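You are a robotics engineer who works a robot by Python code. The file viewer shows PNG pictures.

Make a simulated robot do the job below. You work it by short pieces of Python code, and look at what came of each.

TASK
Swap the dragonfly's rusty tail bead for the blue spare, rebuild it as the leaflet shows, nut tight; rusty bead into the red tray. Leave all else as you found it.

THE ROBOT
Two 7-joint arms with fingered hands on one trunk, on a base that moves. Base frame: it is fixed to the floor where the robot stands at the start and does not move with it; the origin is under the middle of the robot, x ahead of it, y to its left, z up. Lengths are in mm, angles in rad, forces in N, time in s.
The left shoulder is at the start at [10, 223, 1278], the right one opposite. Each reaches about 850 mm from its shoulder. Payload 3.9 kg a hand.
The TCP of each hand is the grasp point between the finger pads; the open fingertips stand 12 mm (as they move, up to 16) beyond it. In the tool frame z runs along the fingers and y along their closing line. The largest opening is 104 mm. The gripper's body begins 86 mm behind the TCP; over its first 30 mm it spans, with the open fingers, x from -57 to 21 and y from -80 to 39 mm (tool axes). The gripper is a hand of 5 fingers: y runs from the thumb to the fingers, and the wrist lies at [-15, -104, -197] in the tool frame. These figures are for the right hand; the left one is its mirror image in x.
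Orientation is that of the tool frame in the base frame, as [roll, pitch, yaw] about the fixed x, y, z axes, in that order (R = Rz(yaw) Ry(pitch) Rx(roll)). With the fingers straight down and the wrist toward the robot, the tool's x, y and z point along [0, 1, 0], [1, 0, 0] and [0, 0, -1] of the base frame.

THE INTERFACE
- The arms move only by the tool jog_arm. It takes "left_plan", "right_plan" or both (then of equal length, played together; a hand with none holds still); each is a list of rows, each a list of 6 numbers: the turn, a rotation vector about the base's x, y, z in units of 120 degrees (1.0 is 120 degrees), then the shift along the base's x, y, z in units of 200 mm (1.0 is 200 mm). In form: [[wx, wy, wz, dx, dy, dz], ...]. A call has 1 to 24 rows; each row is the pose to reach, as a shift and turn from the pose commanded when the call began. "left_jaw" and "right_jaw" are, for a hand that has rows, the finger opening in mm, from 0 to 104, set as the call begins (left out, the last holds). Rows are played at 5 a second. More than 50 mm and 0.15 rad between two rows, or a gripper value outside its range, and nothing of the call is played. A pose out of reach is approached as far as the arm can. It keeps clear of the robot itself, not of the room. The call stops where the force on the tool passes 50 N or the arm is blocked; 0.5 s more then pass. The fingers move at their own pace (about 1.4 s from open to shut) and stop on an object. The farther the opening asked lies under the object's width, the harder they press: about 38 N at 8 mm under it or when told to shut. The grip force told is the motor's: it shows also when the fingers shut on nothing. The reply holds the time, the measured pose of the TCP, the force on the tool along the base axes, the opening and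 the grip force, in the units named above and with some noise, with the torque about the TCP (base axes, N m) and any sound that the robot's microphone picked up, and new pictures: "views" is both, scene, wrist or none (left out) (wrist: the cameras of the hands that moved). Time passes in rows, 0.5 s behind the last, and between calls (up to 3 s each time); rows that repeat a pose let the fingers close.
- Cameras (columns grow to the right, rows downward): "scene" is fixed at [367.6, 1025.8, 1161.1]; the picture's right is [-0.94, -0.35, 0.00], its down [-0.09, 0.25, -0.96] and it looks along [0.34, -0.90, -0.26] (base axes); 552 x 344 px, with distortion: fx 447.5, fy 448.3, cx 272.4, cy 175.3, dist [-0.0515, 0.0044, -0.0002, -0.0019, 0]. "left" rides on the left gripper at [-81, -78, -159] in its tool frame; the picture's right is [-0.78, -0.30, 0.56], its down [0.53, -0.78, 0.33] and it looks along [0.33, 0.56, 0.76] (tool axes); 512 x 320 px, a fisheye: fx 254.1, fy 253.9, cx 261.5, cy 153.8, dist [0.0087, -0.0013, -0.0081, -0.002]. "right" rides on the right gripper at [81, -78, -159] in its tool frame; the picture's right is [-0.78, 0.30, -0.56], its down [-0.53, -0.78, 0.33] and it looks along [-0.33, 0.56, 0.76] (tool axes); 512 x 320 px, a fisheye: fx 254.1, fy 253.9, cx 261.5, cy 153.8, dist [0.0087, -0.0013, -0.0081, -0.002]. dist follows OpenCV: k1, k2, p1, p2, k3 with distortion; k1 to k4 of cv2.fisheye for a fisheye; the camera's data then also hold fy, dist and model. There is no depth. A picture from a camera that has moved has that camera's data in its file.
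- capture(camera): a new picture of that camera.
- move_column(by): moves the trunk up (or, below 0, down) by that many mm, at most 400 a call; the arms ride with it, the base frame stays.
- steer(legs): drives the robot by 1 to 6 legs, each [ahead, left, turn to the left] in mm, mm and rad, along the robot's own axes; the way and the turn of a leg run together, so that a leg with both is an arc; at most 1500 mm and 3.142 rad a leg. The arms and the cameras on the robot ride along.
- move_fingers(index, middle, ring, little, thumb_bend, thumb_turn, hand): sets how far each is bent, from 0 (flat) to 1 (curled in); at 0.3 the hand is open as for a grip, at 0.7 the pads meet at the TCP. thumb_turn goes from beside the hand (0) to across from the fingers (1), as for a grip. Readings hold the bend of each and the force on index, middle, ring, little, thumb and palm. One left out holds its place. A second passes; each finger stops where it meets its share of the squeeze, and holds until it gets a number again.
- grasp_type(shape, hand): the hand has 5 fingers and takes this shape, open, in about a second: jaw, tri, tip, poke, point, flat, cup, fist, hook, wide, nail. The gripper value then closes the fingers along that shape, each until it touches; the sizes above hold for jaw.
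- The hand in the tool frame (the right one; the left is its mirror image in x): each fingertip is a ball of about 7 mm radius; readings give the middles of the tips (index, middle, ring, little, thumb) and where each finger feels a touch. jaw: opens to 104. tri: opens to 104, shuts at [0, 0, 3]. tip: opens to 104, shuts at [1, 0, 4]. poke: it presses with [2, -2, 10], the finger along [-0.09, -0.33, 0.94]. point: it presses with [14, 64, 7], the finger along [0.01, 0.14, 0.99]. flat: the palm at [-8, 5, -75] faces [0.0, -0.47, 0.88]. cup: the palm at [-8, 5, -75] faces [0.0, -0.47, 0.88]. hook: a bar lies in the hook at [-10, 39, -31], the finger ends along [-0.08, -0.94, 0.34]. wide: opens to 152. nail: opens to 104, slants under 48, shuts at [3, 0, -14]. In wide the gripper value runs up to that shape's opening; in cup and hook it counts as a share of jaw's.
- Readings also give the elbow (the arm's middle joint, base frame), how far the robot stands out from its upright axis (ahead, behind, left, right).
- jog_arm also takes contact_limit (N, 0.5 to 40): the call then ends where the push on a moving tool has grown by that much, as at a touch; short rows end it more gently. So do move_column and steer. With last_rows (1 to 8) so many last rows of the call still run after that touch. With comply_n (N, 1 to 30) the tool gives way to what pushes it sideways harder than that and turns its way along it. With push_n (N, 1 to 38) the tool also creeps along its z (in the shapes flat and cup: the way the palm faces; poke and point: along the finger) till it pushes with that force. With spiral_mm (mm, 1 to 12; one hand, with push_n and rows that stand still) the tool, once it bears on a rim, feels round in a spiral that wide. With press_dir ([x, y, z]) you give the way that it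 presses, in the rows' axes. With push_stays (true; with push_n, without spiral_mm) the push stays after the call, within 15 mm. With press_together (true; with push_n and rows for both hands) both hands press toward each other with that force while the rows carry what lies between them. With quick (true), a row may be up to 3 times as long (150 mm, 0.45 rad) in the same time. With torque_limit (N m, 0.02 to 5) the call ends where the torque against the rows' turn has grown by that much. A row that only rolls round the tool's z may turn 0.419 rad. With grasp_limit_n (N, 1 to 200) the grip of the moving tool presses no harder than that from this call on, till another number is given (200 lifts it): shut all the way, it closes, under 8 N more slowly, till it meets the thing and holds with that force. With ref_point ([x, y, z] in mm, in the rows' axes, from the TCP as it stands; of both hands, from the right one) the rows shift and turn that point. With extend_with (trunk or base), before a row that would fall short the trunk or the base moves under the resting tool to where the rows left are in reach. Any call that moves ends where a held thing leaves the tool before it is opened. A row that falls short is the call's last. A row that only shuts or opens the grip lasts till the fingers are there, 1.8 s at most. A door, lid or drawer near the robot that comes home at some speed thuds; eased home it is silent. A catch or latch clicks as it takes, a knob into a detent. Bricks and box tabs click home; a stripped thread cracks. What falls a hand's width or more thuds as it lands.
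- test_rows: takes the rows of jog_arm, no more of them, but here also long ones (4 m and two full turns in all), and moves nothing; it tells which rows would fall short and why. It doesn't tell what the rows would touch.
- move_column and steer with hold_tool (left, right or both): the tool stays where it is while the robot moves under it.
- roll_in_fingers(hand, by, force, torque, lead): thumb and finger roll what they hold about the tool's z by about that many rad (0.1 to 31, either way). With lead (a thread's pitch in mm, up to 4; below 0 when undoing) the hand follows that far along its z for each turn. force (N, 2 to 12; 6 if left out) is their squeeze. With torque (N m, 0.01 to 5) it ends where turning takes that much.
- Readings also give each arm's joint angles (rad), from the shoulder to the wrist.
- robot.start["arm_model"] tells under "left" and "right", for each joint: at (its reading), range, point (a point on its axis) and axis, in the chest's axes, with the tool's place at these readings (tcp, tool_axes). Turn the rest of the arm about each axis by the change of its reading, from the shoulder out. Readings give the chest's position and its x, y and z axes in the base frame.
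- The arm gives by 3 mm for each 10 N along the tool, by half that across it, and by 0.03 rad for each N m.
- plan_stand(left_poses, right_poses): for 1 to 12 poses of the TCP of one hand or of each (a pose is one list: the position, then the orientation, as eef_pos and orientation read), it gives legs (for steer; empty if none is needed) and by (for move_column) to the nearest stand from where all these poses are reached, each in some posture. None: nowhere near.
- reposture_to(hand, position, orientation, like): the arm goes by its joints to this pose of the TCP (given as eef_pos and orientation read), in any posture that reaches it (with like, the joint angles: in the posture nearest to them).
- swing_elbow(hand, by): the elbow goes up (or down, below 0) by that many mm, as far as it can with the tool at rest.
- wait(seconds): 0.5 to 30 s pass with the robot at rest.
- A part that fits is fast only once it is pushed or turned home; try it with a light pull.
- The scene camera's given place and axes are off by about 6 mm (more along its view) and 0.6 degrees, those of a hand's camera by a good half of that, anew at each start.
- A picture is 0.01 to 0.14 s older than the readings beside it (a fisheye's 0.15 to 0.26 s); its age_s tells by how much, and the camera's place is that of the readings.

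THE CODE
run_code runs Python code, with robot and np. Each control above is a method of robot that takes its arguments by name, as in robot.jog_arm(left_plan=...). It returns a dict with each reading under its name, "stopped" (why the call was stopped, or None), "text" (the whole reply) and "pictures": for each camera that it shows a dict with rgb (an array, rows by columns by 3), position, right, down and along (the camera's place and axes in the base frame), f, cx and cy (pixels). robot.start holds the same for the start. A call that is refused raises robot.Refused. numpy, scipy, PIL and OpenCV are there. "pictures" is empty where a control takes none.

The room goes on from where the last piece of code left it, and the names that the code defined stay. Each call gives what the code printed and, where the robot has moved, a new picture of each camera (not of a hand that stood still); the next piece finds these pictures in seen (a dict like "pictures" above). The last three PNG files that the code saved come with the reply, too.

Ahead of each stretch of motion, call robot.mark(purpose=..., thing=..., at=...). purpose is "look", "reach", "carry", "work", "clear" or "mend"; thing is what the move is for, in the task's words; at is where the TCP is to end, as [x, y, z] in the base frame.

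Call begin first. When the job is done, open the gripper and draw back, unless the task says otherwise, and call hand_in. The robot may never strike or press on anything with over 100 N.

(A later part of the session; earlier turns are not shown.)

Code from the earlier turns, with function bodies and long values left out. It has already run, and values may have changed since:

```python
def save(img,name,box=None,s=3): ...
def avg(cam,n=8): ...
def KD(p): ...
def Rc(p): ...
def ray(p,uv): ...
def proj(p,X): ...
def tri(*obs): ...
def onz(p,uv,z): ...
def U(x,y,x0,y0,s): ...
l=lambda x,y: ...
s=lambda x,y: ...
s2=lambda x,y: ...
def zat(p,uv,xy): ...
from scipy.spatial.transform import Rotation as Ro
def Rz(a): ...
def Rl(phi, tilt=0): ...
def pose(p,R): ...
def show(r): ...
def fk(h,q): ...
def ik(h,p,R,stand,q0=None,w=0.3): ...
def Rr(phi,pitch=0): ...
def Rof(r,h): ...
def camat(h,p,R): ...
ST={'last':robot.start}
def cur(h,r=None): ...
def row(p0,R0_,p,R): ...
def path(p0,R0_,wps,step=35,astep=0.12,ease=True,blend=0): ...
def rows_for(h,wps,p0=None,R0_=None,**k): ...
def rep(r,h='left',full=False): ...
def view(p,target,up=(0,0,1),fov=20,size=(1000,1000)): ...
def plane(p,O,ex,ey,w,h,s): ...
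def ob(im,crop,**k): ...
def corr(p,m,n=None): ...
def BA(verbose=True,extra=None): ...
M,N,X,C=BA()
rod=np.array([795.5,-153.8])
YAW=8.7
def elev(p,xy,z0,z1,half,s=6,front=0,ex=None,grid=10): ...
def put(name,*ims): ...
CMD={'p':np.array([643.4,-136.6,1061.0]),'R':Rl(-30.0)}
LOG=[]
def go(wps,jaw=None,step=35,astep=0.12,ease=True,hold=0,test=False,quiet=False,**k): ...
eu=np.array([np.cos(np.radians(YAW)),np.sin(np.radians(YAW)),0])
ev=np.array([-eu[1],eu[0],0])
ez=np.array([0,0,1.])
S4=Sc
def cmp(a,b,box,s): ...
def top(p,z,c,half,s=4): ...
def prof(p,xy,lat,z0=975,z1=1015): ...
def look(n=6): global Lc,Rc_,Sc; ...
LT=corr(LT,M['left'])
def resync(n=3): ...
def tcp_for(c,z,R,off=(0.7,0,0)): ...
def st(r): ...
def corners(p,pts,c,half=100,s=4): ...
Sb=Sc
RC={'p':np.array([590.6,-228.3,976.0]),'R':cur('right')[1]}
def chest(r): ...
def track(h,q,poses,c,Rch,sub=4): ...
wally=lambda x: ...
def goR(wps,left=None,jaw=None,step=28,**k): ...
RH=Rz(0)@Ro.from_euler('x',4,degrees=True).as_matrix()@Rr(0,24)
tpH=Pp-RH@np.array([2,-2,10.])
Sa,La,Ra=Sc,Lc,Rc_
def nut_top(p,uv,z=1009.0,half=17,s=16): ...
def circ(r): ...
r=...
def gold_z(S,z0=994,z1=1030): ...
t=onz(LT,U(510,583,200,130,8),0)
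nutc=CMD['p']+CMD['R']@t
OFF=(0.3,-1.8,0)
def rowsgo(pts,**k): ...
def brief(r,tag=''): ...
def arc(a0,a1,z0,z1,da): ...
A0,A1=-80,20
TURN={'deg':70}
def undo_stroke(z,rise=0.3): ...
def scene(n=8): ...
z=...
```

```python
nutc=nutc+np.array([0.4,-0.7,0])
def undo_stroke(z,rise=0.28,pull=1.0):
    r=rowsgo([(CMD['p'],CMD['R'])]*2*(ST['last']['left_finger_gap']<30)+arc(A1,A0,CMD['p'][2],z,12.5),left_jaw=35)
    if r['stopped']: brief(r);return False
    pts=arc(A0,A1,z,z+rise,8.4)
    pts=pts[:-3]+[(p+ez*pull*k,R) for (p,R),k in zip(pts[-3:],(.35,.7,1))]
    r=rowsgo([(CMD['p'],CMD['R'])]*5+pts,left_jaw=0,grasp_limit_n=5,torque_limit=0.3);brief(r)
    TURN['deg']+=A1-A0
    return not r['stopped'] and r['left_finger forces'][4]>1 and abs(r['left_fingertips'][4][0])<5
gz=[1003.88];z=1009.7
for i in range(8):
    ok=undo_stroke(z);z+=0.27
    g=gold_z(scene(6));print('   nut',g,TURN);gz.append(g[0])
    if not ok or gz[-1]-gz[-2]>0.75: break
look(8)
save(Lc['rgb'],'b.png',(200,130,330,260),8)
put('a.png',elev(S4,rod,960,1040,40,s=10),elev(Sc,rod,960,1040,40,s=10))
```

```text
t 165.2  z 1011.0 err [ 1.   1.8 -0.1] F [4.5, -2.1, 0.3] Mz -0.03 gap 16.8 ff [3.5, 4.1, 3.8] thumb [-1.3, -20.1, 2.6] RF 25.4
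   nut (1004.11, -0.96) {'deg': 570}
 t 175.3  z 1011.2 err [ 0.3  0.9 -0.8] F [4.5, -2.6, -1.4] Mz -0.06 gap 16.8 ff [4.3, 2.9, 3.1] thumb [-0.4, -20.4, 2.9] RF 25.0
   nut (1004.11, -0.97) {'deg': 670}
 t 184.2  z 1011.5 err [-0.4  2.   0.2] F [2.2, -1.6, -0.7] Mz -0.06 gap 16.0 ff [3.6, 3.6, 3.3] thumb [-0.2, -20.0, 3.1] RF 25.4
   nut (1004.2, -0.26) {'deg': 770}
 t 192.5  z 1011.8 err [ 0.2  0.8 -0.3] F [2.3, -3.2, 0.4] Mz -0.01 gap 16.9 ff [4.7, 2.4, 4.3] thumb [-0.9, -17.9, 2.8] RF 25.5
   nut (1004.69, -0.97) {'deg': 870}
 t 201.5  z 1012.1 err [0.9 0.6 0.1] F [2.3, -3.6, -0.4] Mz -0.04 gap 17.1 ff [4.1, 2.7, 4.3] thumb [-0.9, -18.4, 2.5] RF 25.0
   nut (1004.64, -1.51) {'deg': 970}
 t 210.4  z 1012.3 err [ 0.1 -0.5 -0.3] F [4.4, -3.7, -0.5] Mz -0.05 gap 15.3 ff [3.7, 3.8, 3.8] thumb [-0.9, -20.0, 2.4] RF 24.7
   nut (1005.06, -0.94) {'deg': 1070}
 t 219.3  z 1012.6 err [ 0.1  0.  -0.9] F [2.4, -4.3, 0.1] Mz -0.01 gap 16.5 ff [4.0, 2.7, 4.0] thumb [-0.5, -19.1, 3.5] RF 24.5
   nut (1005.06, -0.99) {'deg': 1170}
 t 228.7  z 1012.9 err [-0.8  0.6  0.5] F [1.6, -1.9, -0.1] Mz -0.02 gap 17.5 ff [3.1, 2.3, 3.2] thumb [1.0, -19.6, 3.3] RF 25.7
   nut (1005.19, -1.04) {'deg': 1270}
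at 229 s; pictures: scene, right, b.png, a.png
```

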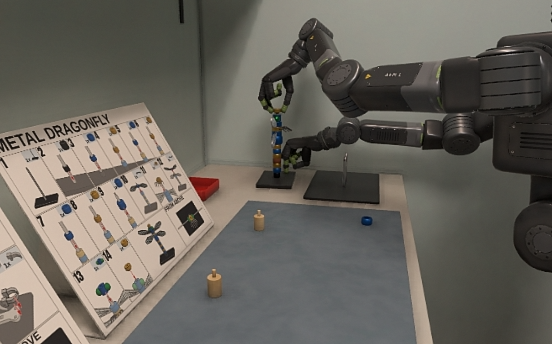

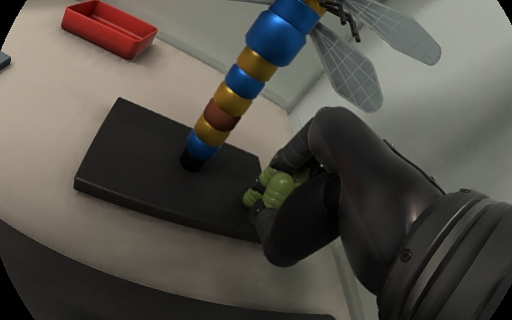

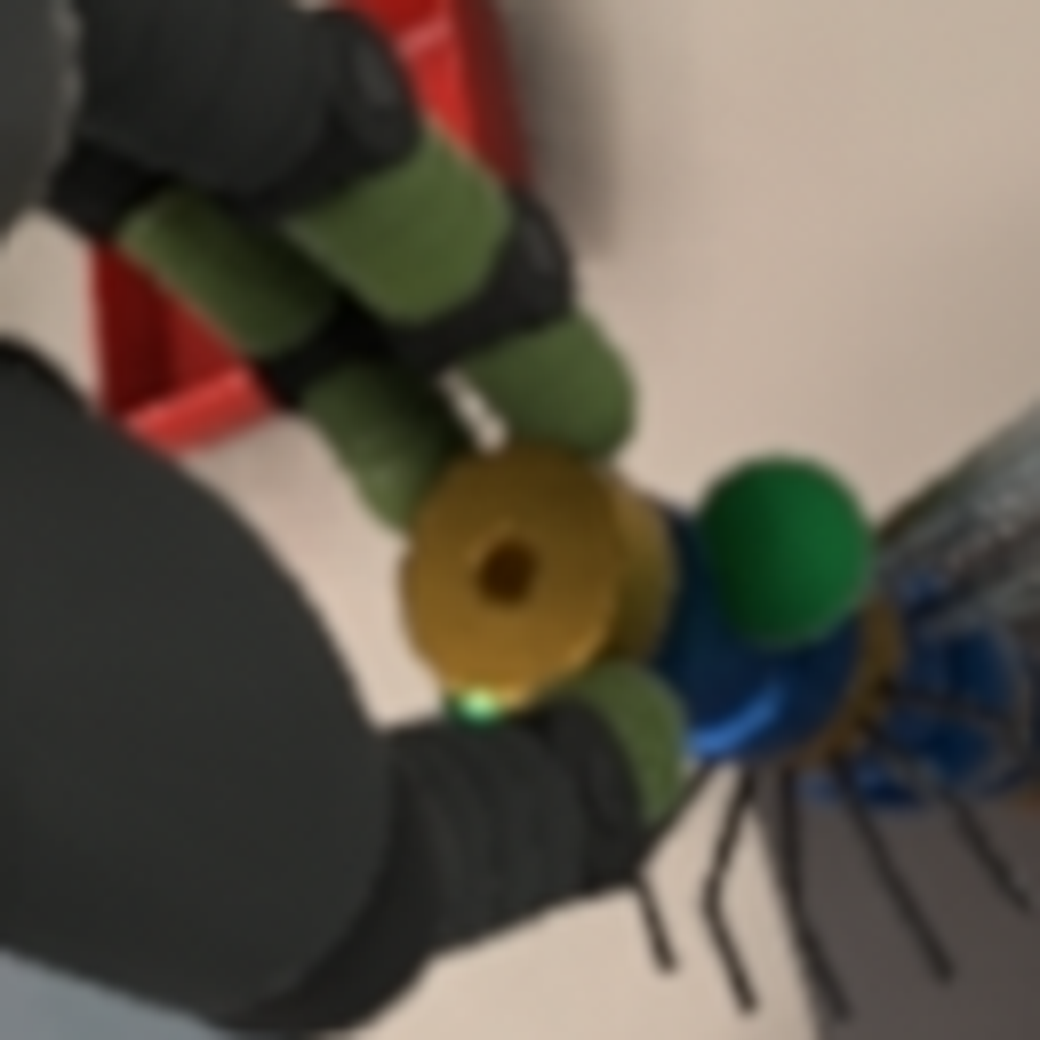

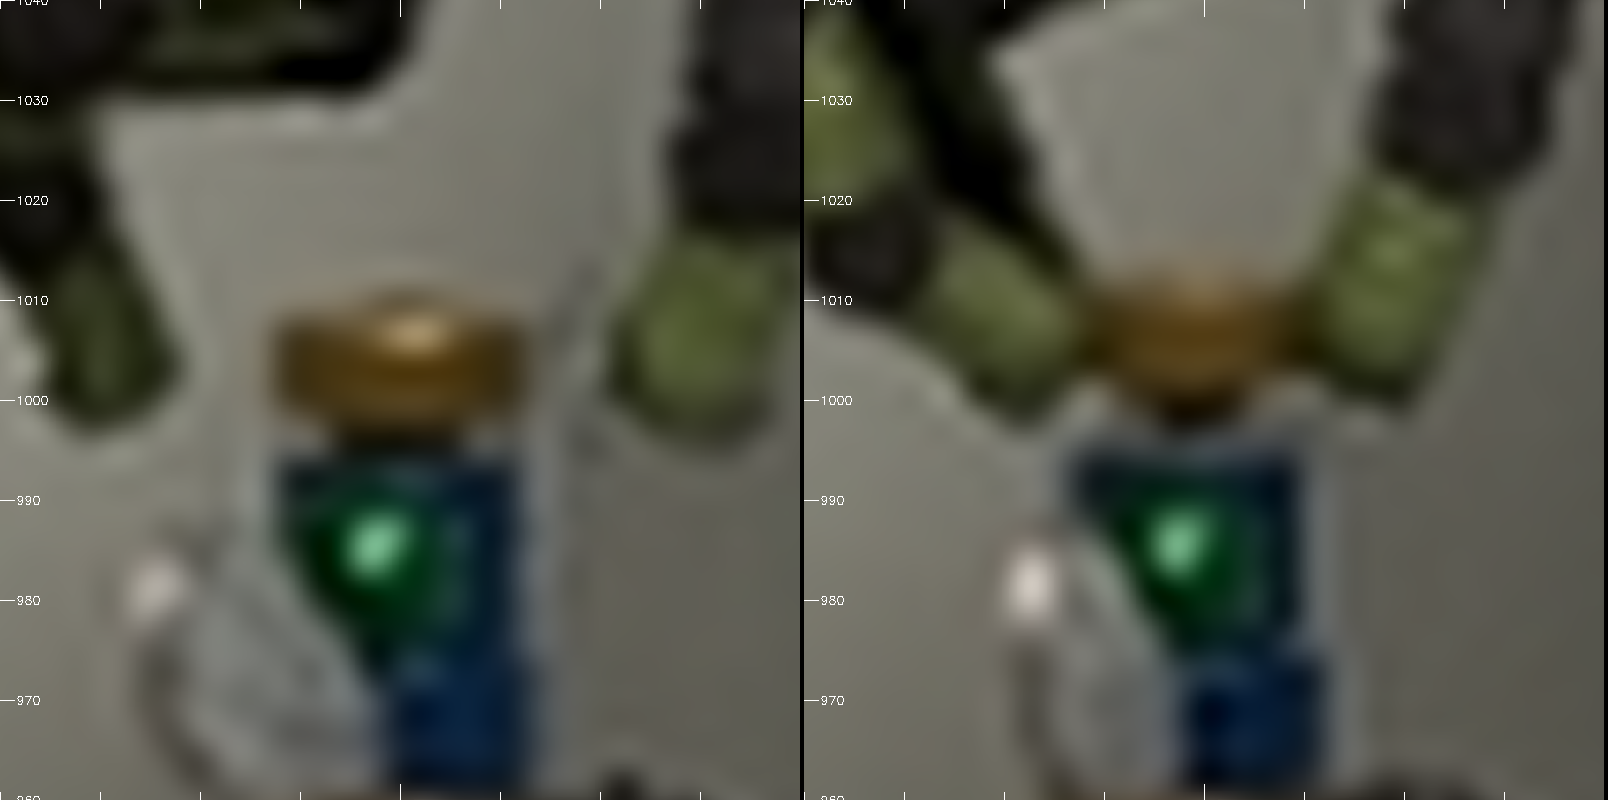

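```python
print(r['right_eef_pos'],ST['last']['right_eef_pos'],ST['last']['right_ft_force'],ST['last']['right_elbow'],ST['last']['right_fingertips'][0])
r=rowsgo([(CMD['p']+ez*k,CMD['R']) for k in (0.8,1.6,2.4,2.4,2.4)]);brief(r);st(r)
print(gold_z(scene(8)))
look(8)
put('a.png',elev(S4,rod,960,1040,40,s=10),elev(Sc,rod,960,1040,40,s=10))
```

```text
[782.8, -211.3, 820.8] [785.5, -207.7, 821.9] [2.0, 3.8, 25.7] [306.8, -266.9, 957.9] [3.2, -2.1, 1.8]
 t 229.8  z 1015.3 err [ 0.3  0.6 -0.7] F [2.6, -2.0, -3.7] Mz -0.05 gap 16.1 ff [3.3, 2.1, 3.3] thumb [1.0, -19.6, 3.3] RF 26.0
   M [-0.02, 0.0, -0.05] tips [[-9.2, 13.2, 4.8], [8.3, 14.5, 3.3], [1.0, -19.6, 3.3]] touch [[-5.3, 8.2, 4.4], [6.9, 10.1, 4.6], None, None, [0.8, -13.6, 2.6]]
(1005.26, -0.94)
at 230 s; pictures: scene, a.png
```

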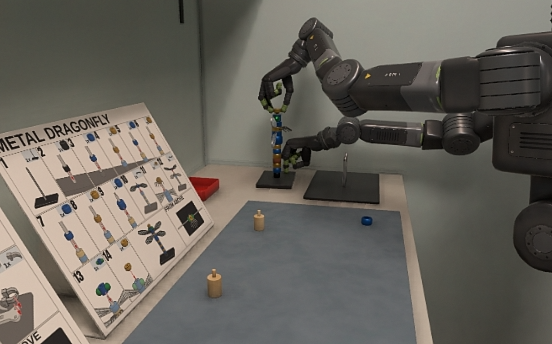

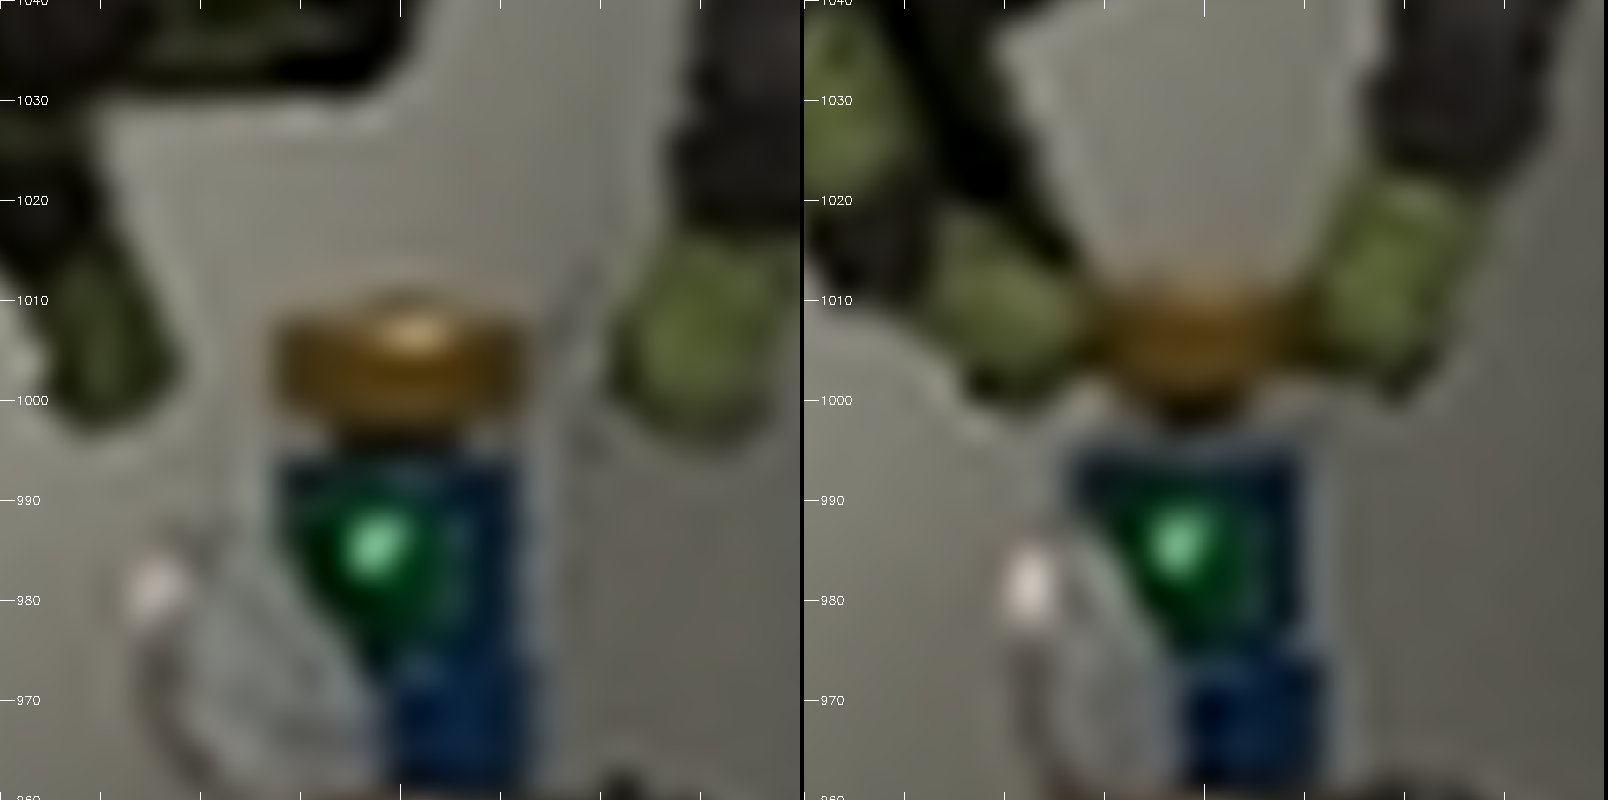

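```python
gz=[1005.25];z=1011.6
for i in range(8):
    ok=undo_stroke(z,rise=0.22,pull=2.6);z+=0.22
    g=gold_z(scene(6));print('   nut',g,TURN);gz.append(g[0])
    if not ok or gz[-1]-gz[-2]>0.9: break
print(ST['last']['right_eef_pos'])
look(8)
save(Lc['rgb'],'b.png',(200,130,330,260),8)
put('a.png',elev(S4,rod,960,1040,40,s=10),elev(Sc,rod,960,1040,40,s=10))
```

```text
t 238.4  z 1014.4 err [ 0.3  2.3 -0.5] F [2.4, -3.7, -1.5] Mz -0.04 gap 16.2 ff [3.1, 3.0, 4.0] thumb [-0.5, -20.3, 3.9] RF 24.1
   nut (1005.23, -0.8) {'deg': 1370}
 t 247.3  z 1014.6 err [-2.   1.4 -0.7] F [2.8, -2.7, -2.0] Mz -0.02 gap 17.9 ff [2.8, 2.6, 3.5] thumb [-0.5, -18.6, 2.9] RF 25.2
   nut (1005.56, -0.96) {'deg': 1470}
 t 256.1  z 1014.9 err [0.7 1.5 0.1] F [2.1, -3.6, -0.5] Mz 0.0 gap 15.3 ff [3.3, 3.1, 5.2] thumb [-0.9, -19.9, 3.1] RF 25.5
   nut (1007.31, -0.97) {'deg': 1570}
[787.0, -208.0, 822.2]
at 256 s; pictures: scene, b.png, a.png
```

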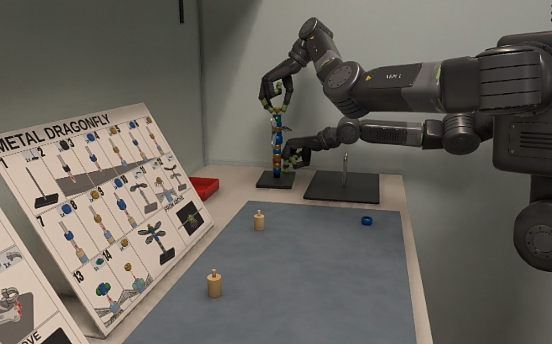

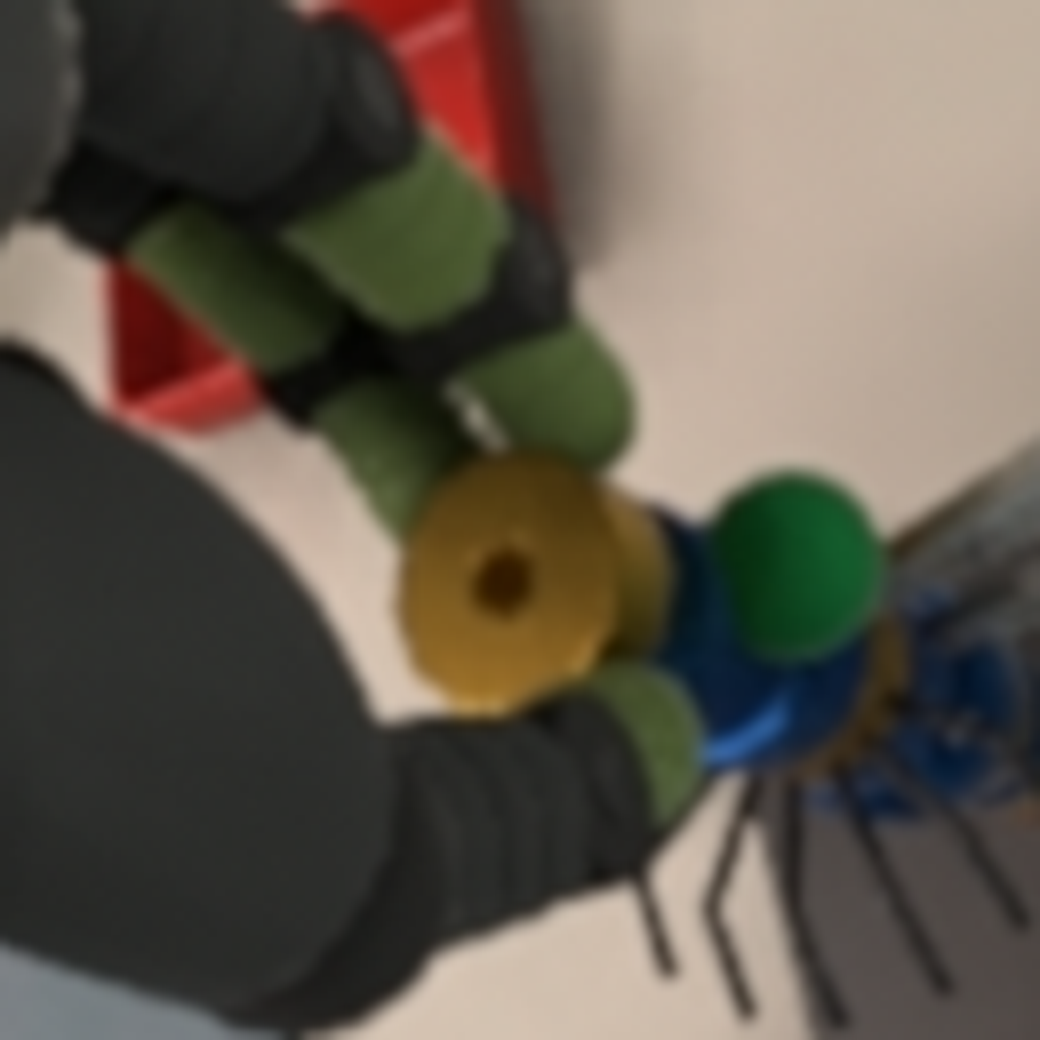

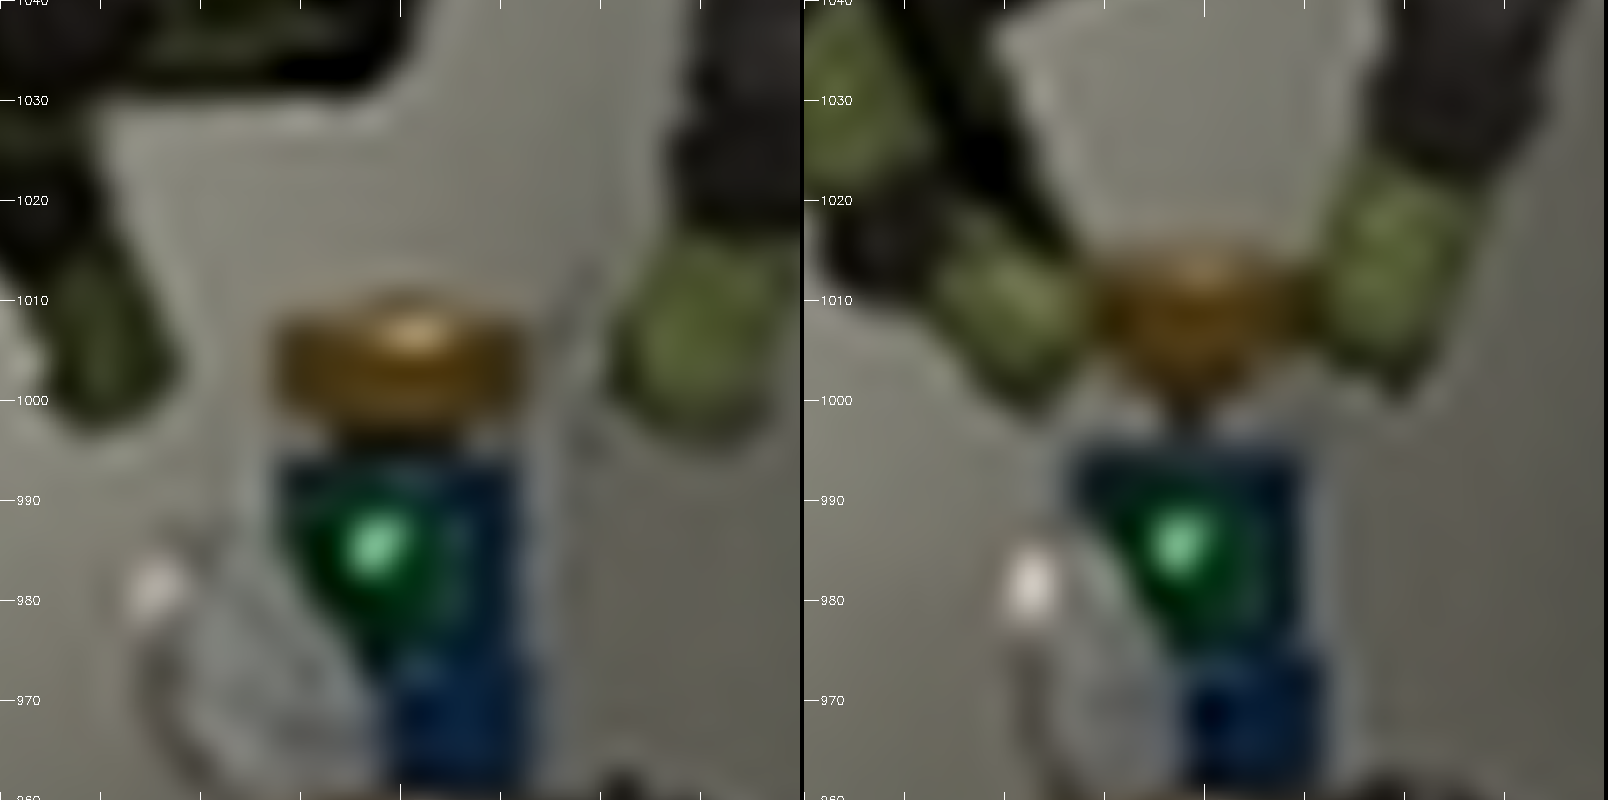

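```python
print('nut in hand',onz(LT,U(503,582,200,130,8),-0.8),CMD['p'])
p0=CMD['p']+np.array([0.3,-0.6,0])
robot.mark(purpose="carry",thing="nut",at=list(p0+22*ez))
r=rowsgo([(p0+ez*k,CMD['R']) for k in (1,2.5,4,6,8,11,15,20,23)]);brief(r);st(r)
look(8)
save(Lc['rgb'],'b.png',(200,130,330,260),8)
put('a.png',elev(S4,rod,960,1050,40,s=10),elev(Sc,rod,960,1050,40,s=10))
```

```text
nut in hand [ 1.7 -1.1 -0.8] [ 796.6 -153.7 1014.9]
 t 258.2  z 1037.9 err [-0.4  1.6  0.5] F [-0.3, 0.6, -0.8] Mz 0.02 gap 16.3 ff [0.9, 2.7, 3.5] thumb [0.8, -21.6, 3.6] RF 25.5
   M [0.01, -0.01, 0.02] tips [[-9.6, 11.5, 4.0], [9.0, 14.1, 5.3], [0.8, -21.6, 3.6]] touch [[-5.7, 6.9, 4.3], [6.8, 8.7, 4.2], None, None, [2.2, -15.7, 2.8]]
at 258 s; pictures: scene, left, b.png, a.png
```

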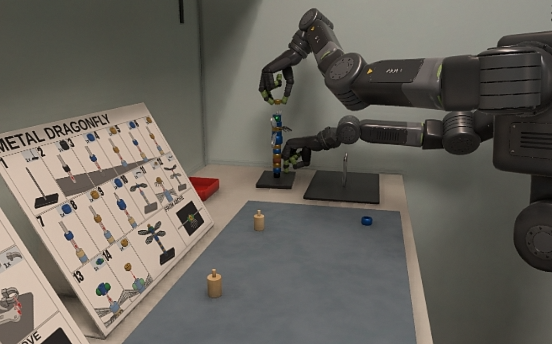

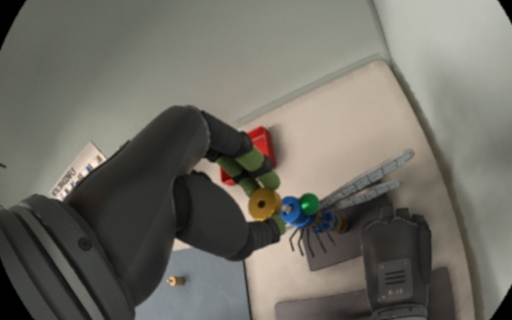

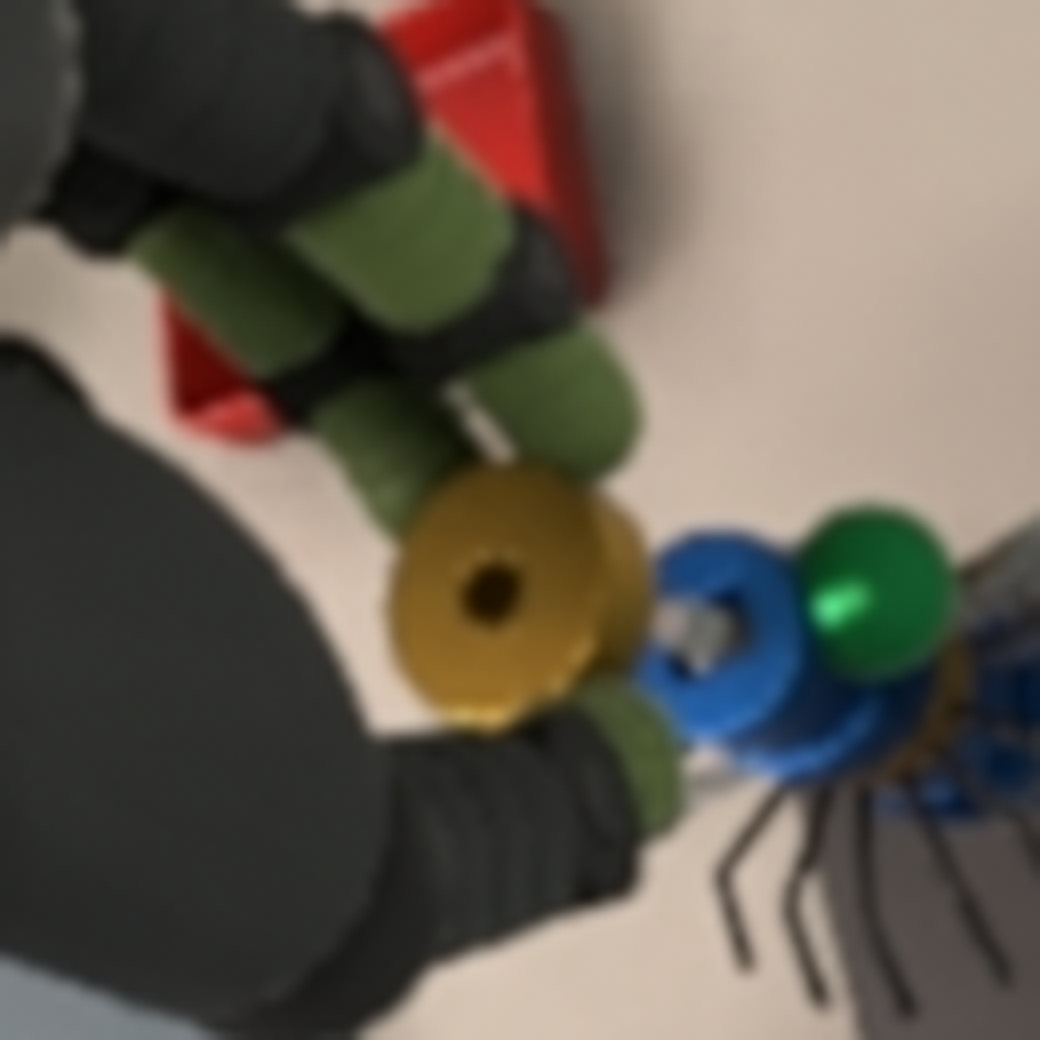

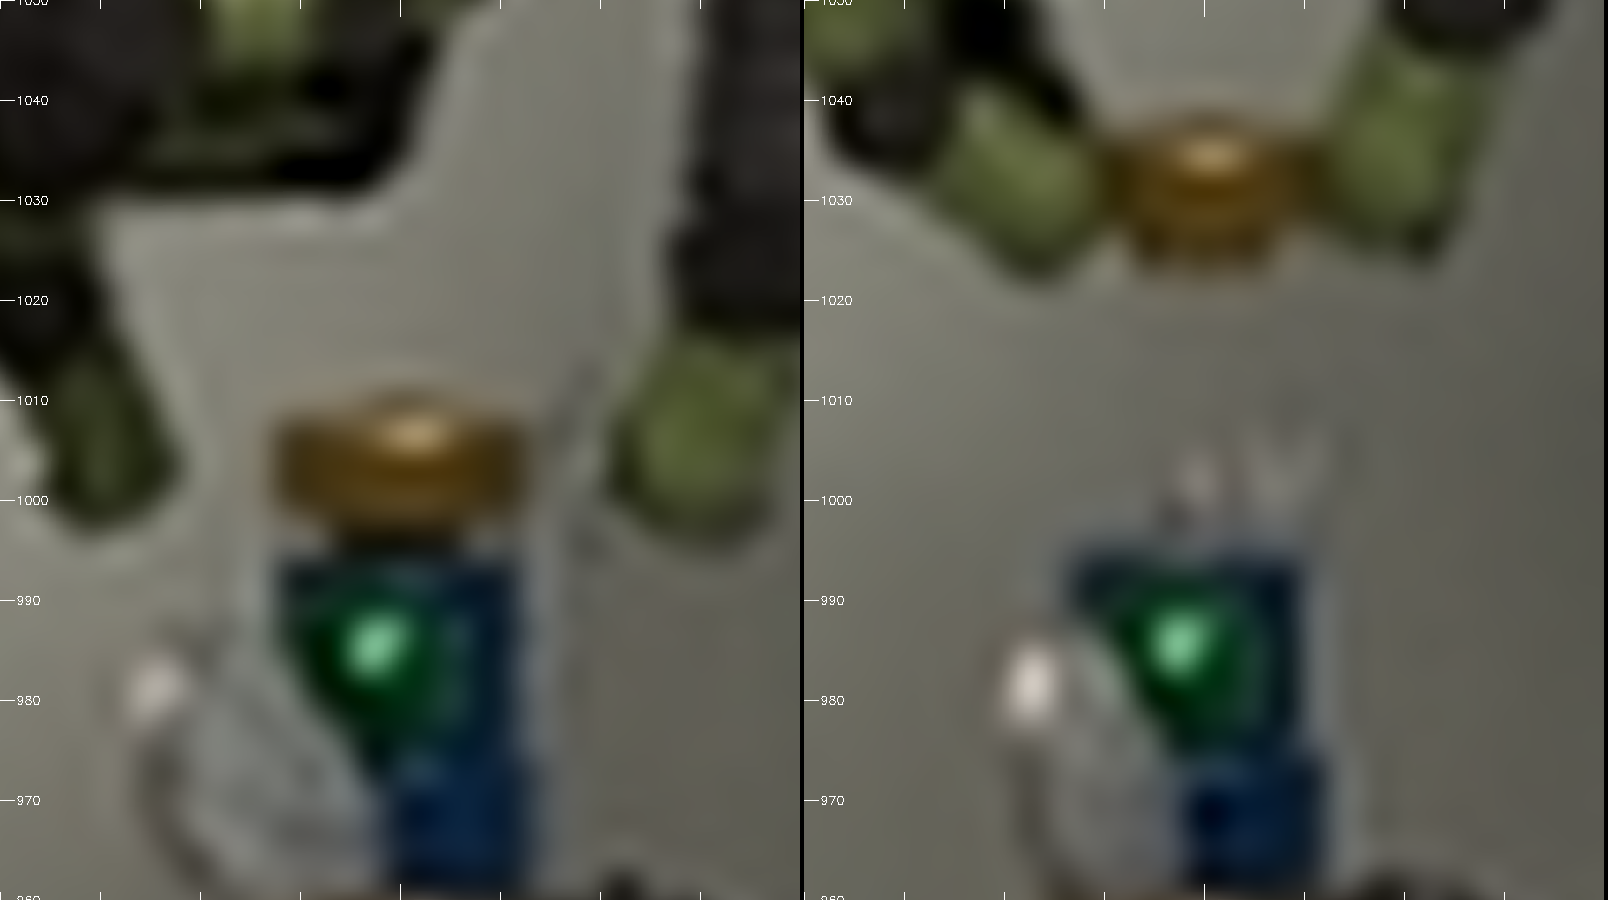

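```python
LnutHeld=Lc;Lhead0=Lc
RC['p']=np.array(ST['last']['right_eef_pos'])-[0,0,7];RC['R']=RH
robot.mark(purpose="clear",thing="dragonfly's base plate",at=[700,-187,895])
r=goR([(RC['p']+[-2,0,16],RH,8),(tpH+[-40,4,32],RH,22),(np.array([690,-187,902.]),RH,25)],left=[(np.array([770,-70,1042.]),Rl(14)),(np.array([735,10,1038.]),Rl(9))])
```

```text
t 261.5 stop None | left [734.8, 11.4, 1038.5] [-179.9   -0.2   98.9] F [-0.2, 0.3, -1.5] M [0.0, 0.01, 0.0] gap 16.2 grip 3.9 ff [1.3, 2.6, 0.0, 0.0, 3.7, 0.1]
    ["left joints allow a turn about the tool's z of: [2.793, -1.745]", "right joints allow a turn about the tool's z of: [1.396, -1.92]", 'stops so far: 1']
t 261.5 stop None | right [684.6, -192.6, 887.6] [156.   -3.9  89.7] F [0.1, 0.5, -0.2] M [0.01, 0.0, -0.01] gap 0.2 grip 0.0 ff [0.0, 0.0, 0.0, 0.0, 0.0, 0.0]
    ["left joints allow a turn about the tool's z of: [2.793, -1.745]", "right joints allow a turn about the tool's z of: [1.396, -1.92]", 'stops so far: 1']
elbow [241.4, -330.2, 928.5] wall gap 68 [0.969, 0.197, -0.922, 1.552, 0.38, -0.96, 0.567]
at 262 s; pictures: scene, right, left
```

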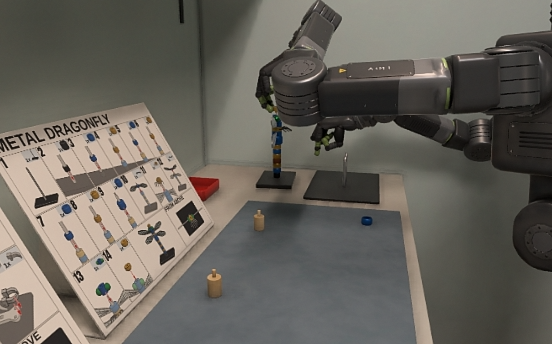

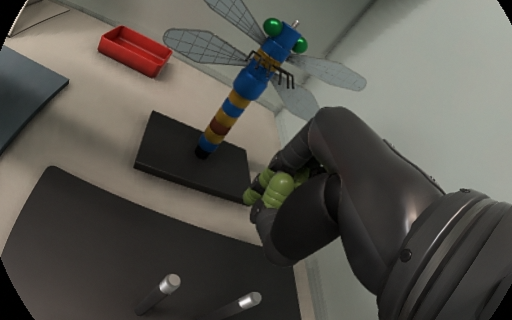

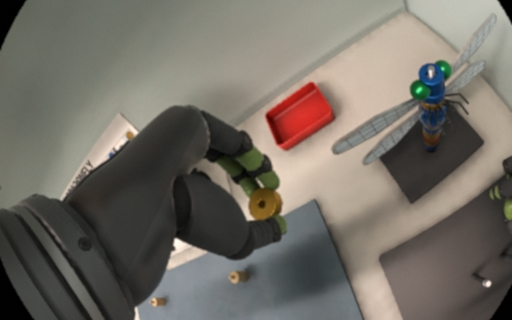

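```python
Lw=corr(avg('left',6),M['left']);Rw=corr(avg('right',8),M['right'])
robot.mark(purpose="clear",thing="right hand away from the dragonfly and the wall",at=[620,-205,965])
r=robot.swing_elbow(hand='right',by=-45);el=r['right_elbow'];print(el,round(el[1]-wally(el[0])))
r=robot.move_column(by=100,hold_tool='left');rep(r,'left');rep(r,'right');el=r['right_elbow'];print(el,round(el[1]-wally(el[0])),r['right_joint angles'],r['chest position'],r['left_elbow'])
RC['p'],RC['R']=cur('right')
save(Rw['rgb'],'a.png',(230,0,340,110),10)
save(Lw['rgb'],'b.png',(390,30,500,140),10)
```

```text
[241.1, -262.1, 885.3] 136
t 264.9 stop None | left [733.7, 11.6, 1037.8] [-179.9   -0.2   98.9] F [-0.2, -0.1, -0.6] M [-0.01, -0.02, -0.01] gap 16.2 grip 3.1 ff [1.5, 2.6, 0.0, 0.0, 3.7, 0.0]
    ['stops so far: 1']
t 264.9 stop None | right [685.3, -192.9, 987.5] [156.1  -3.8  89.8] F [-0.1, 0.8, 0.1] M [0.02, 0.0, -0.01] gap 0.2 grip 0.1 ff [0.1, 0.1, 0.0, 0.0, 0.1, 0.0]
    ['stops so far: 1']
[234.0, -245.5, 996.4] 154 [0.731, -0.038, -0.553, 1.454, 0.29, -1.012, 0.169] [104.4, 63.5, 1229.2] [564.3, 297.3, 1163.5]
at 265 s; pictures: scene, right, a.png, b.png
```

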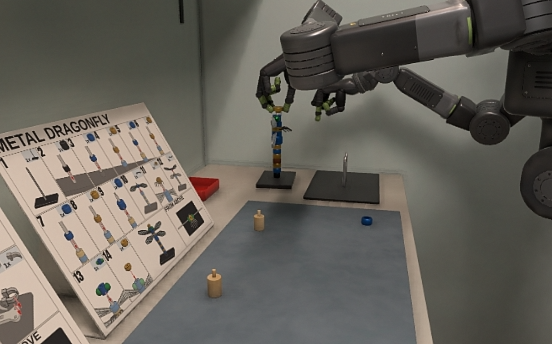

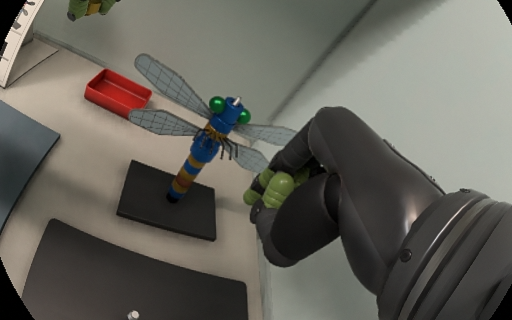

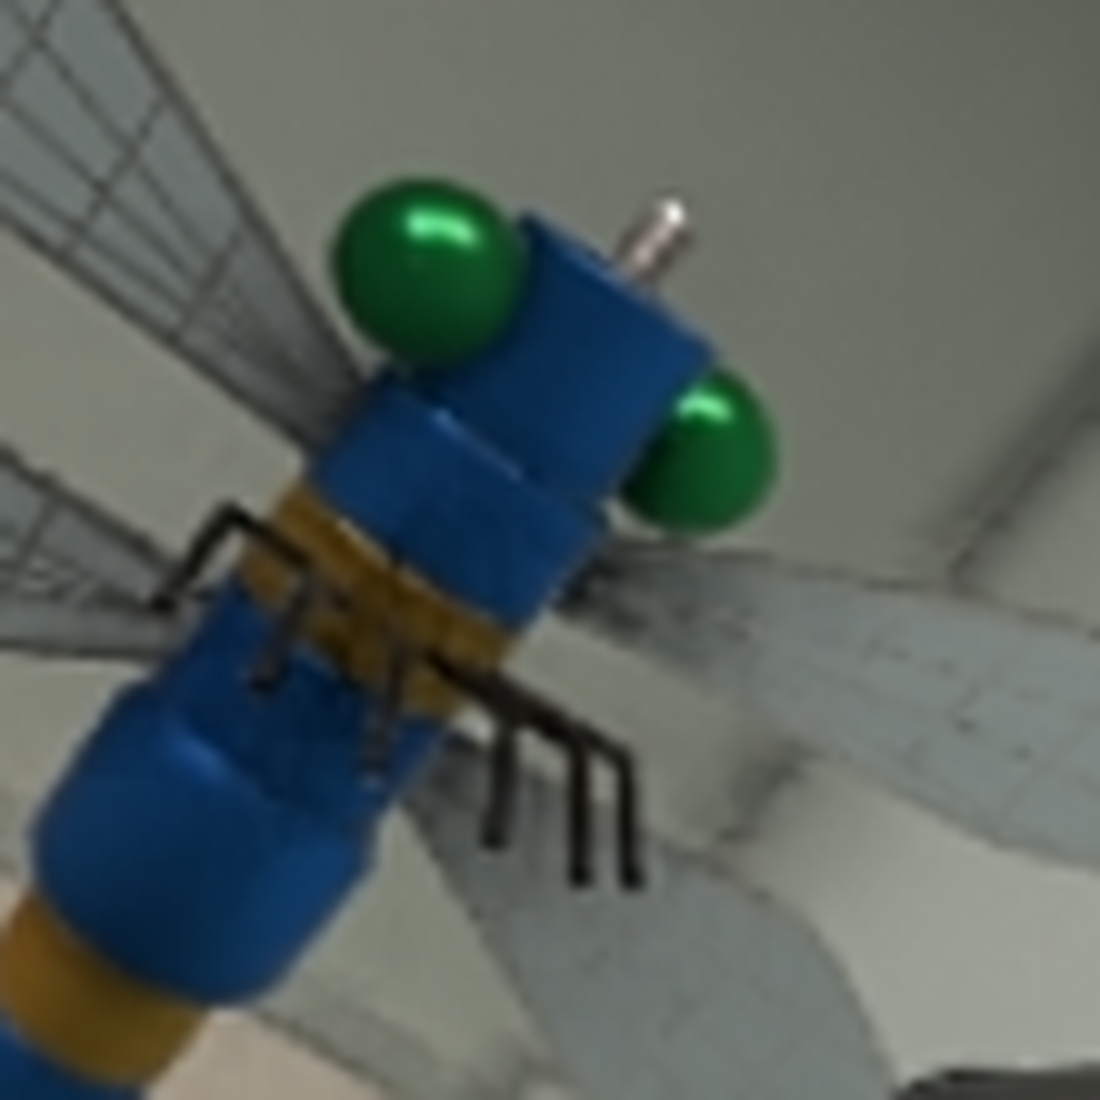

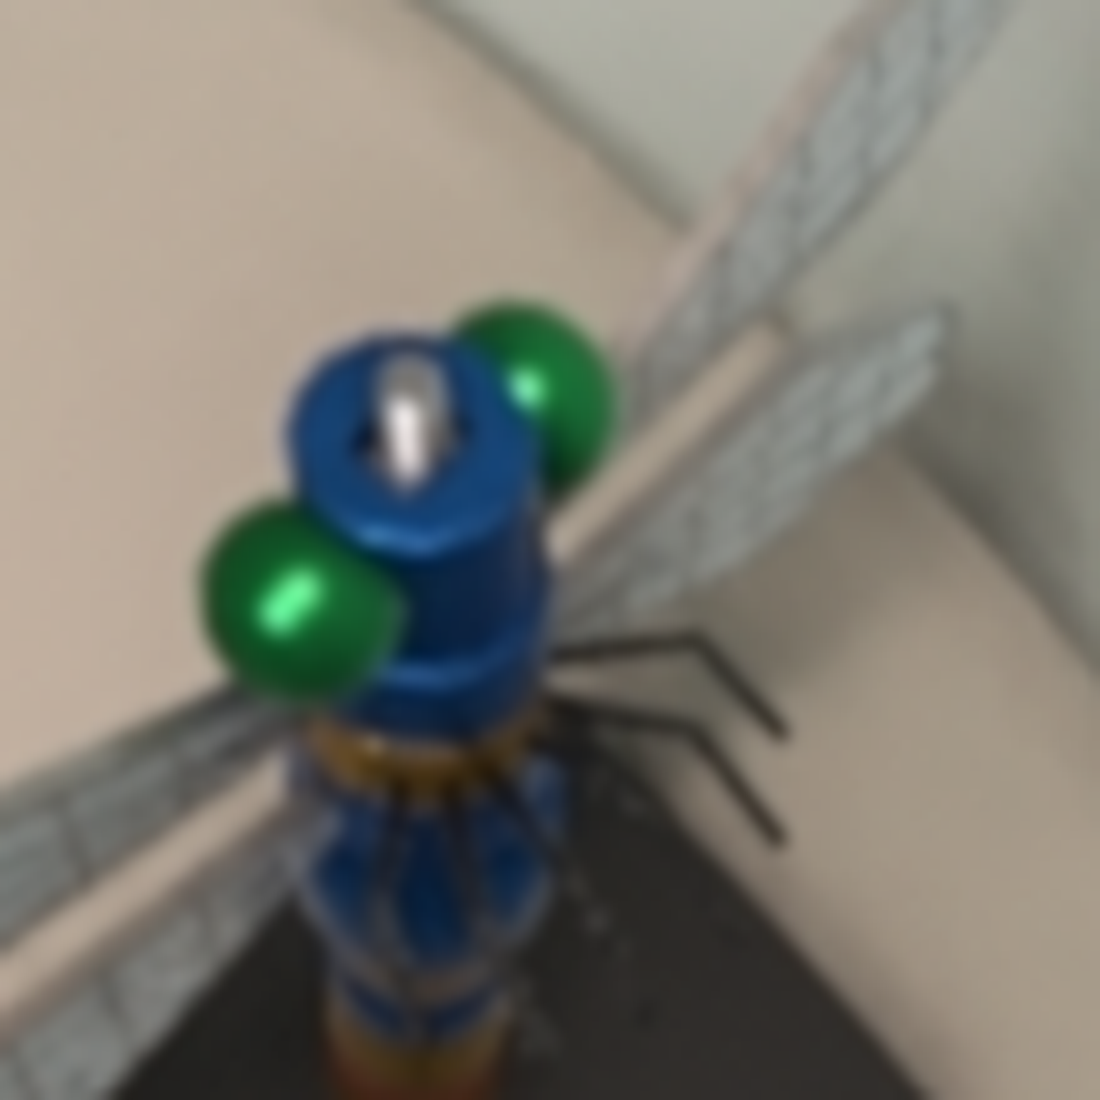

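```python
def slot(u,v): return np.array([432.5,0.5,0])+u*eu+v*ev
SL={'nut':slot(215,115),'head':slot(190,180),'uw':slot(210,340),'thorax':slot(135,35),'g3':slot(200,35),'b2':slot(265,35),'g2':slot(330,35)}
CMD['p']=np.array([734.3,11.4,1038.1])
robot.mark(purpose="carry",thing="nut (to the mat)",at=list(SL['nut']+820*ez))
r=goR([(np.array([620,-208,965.]),Rr(-10,38))],left=[(SL['nut']+[10,-15,900],Rl(YAW),32),(SL['nut']+840*ez,Rl(YAW),25),(SL['nut']+828*ez,Rl(YAW),12)],step=8)
print(r['left_elbow'],r['left_joint angles'],r['left_fingertips'])
if not r['stopped']:
    r=go([(CMD['p']-12*ez,CMD['R'],2)],ease=False,contact_limit=2);st(r)
look(8)
save(Lc['rgb'],'b.png',(200,130,330,260),8)
put('a.png',elev(Sc,SL['nut'][:2],795,870,45,s=10))
```

```text
t 268.2 stop None | left [626.9, 146.0, 828.5] [180.   -0.2  98.9] F [-0.1, 0.4, -0.3] M [-0.03, 0.01, 0.01] gap 16.2 grip 3.6 ff [1.5, 2.5, 0.0, 0.1, 3.6, 0.0]
    ["left joints allow a turn about the tool's z of: [1.047, -1.396]", "right joints allow a turn about the tool's z of: [0.524, -1.047]", 'stops so far: 1']
t 268.2 stop None | right [620.1, -208.3, 966.8] [141.9  -0.1  80.6] F [-0.1, -0.6, 0.2] M [0.0, 0.01, -0.01] gap 0.2 grip 0.1 ff [0.1, 0.1, 0.0, 0.1, 0.1, 0.0]
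    ["left joints allow a turn about the tool's z of: [1.047, -1.396]", "right joints allow a turn about the tool's z of: [0.524, -1.047]", 'stops so far: 1']
elbow [143.3, -269.5, 948.8] wall gap 144 [0.49, 0.18, -0.731, 1.782, -0.166, -0.84, 0.613]
[485.2, 430.3, 1109.4] [0.723, 1.122, -1.285, 2.084, 0.36, -1.426, 1.791] [[-9.1, 11.9, 3.0], [8.6, 14.2, 3.7], [24.7, -4.7, -62.2], [36.4, -7.5, -68.1], [-0.1, -20.1, 2.8]]
t 270.0 stop stopped in row 6 (left hand): the force on the tool changed by as much as was asked; the commanded pose now lies on the row's line, as far along as the tool got cmd [628.9 147.5 820.9] err [0. 0. 0.] [2. 1. 4.] F [-1.1, 0.2, 0.5] gap 16.7 grip 3.4 ff [0.8, 4.3, 0.0, 0.0, 4.1, 0.0]
    ['stops so far: 1', "stopped in row 6 (left hand): the force on the tool changed by as much as was asked; the commanded pose now lies on the row's line, as far along as the tool got"]
   M [0.01, -0.02, 0.01] tips [[-9.1, 12.0, 3.8], [8.6, 14.2, 3.7], [-0.1, -20.1, 2.8]] touch [[-6.0, 7.9, 4.2], [7.4, 10.3, 6.2], None, None, [1.5, -14.5, 3.1]]
at 270 s; pictures: scene, right, left, b.png, a.png
```

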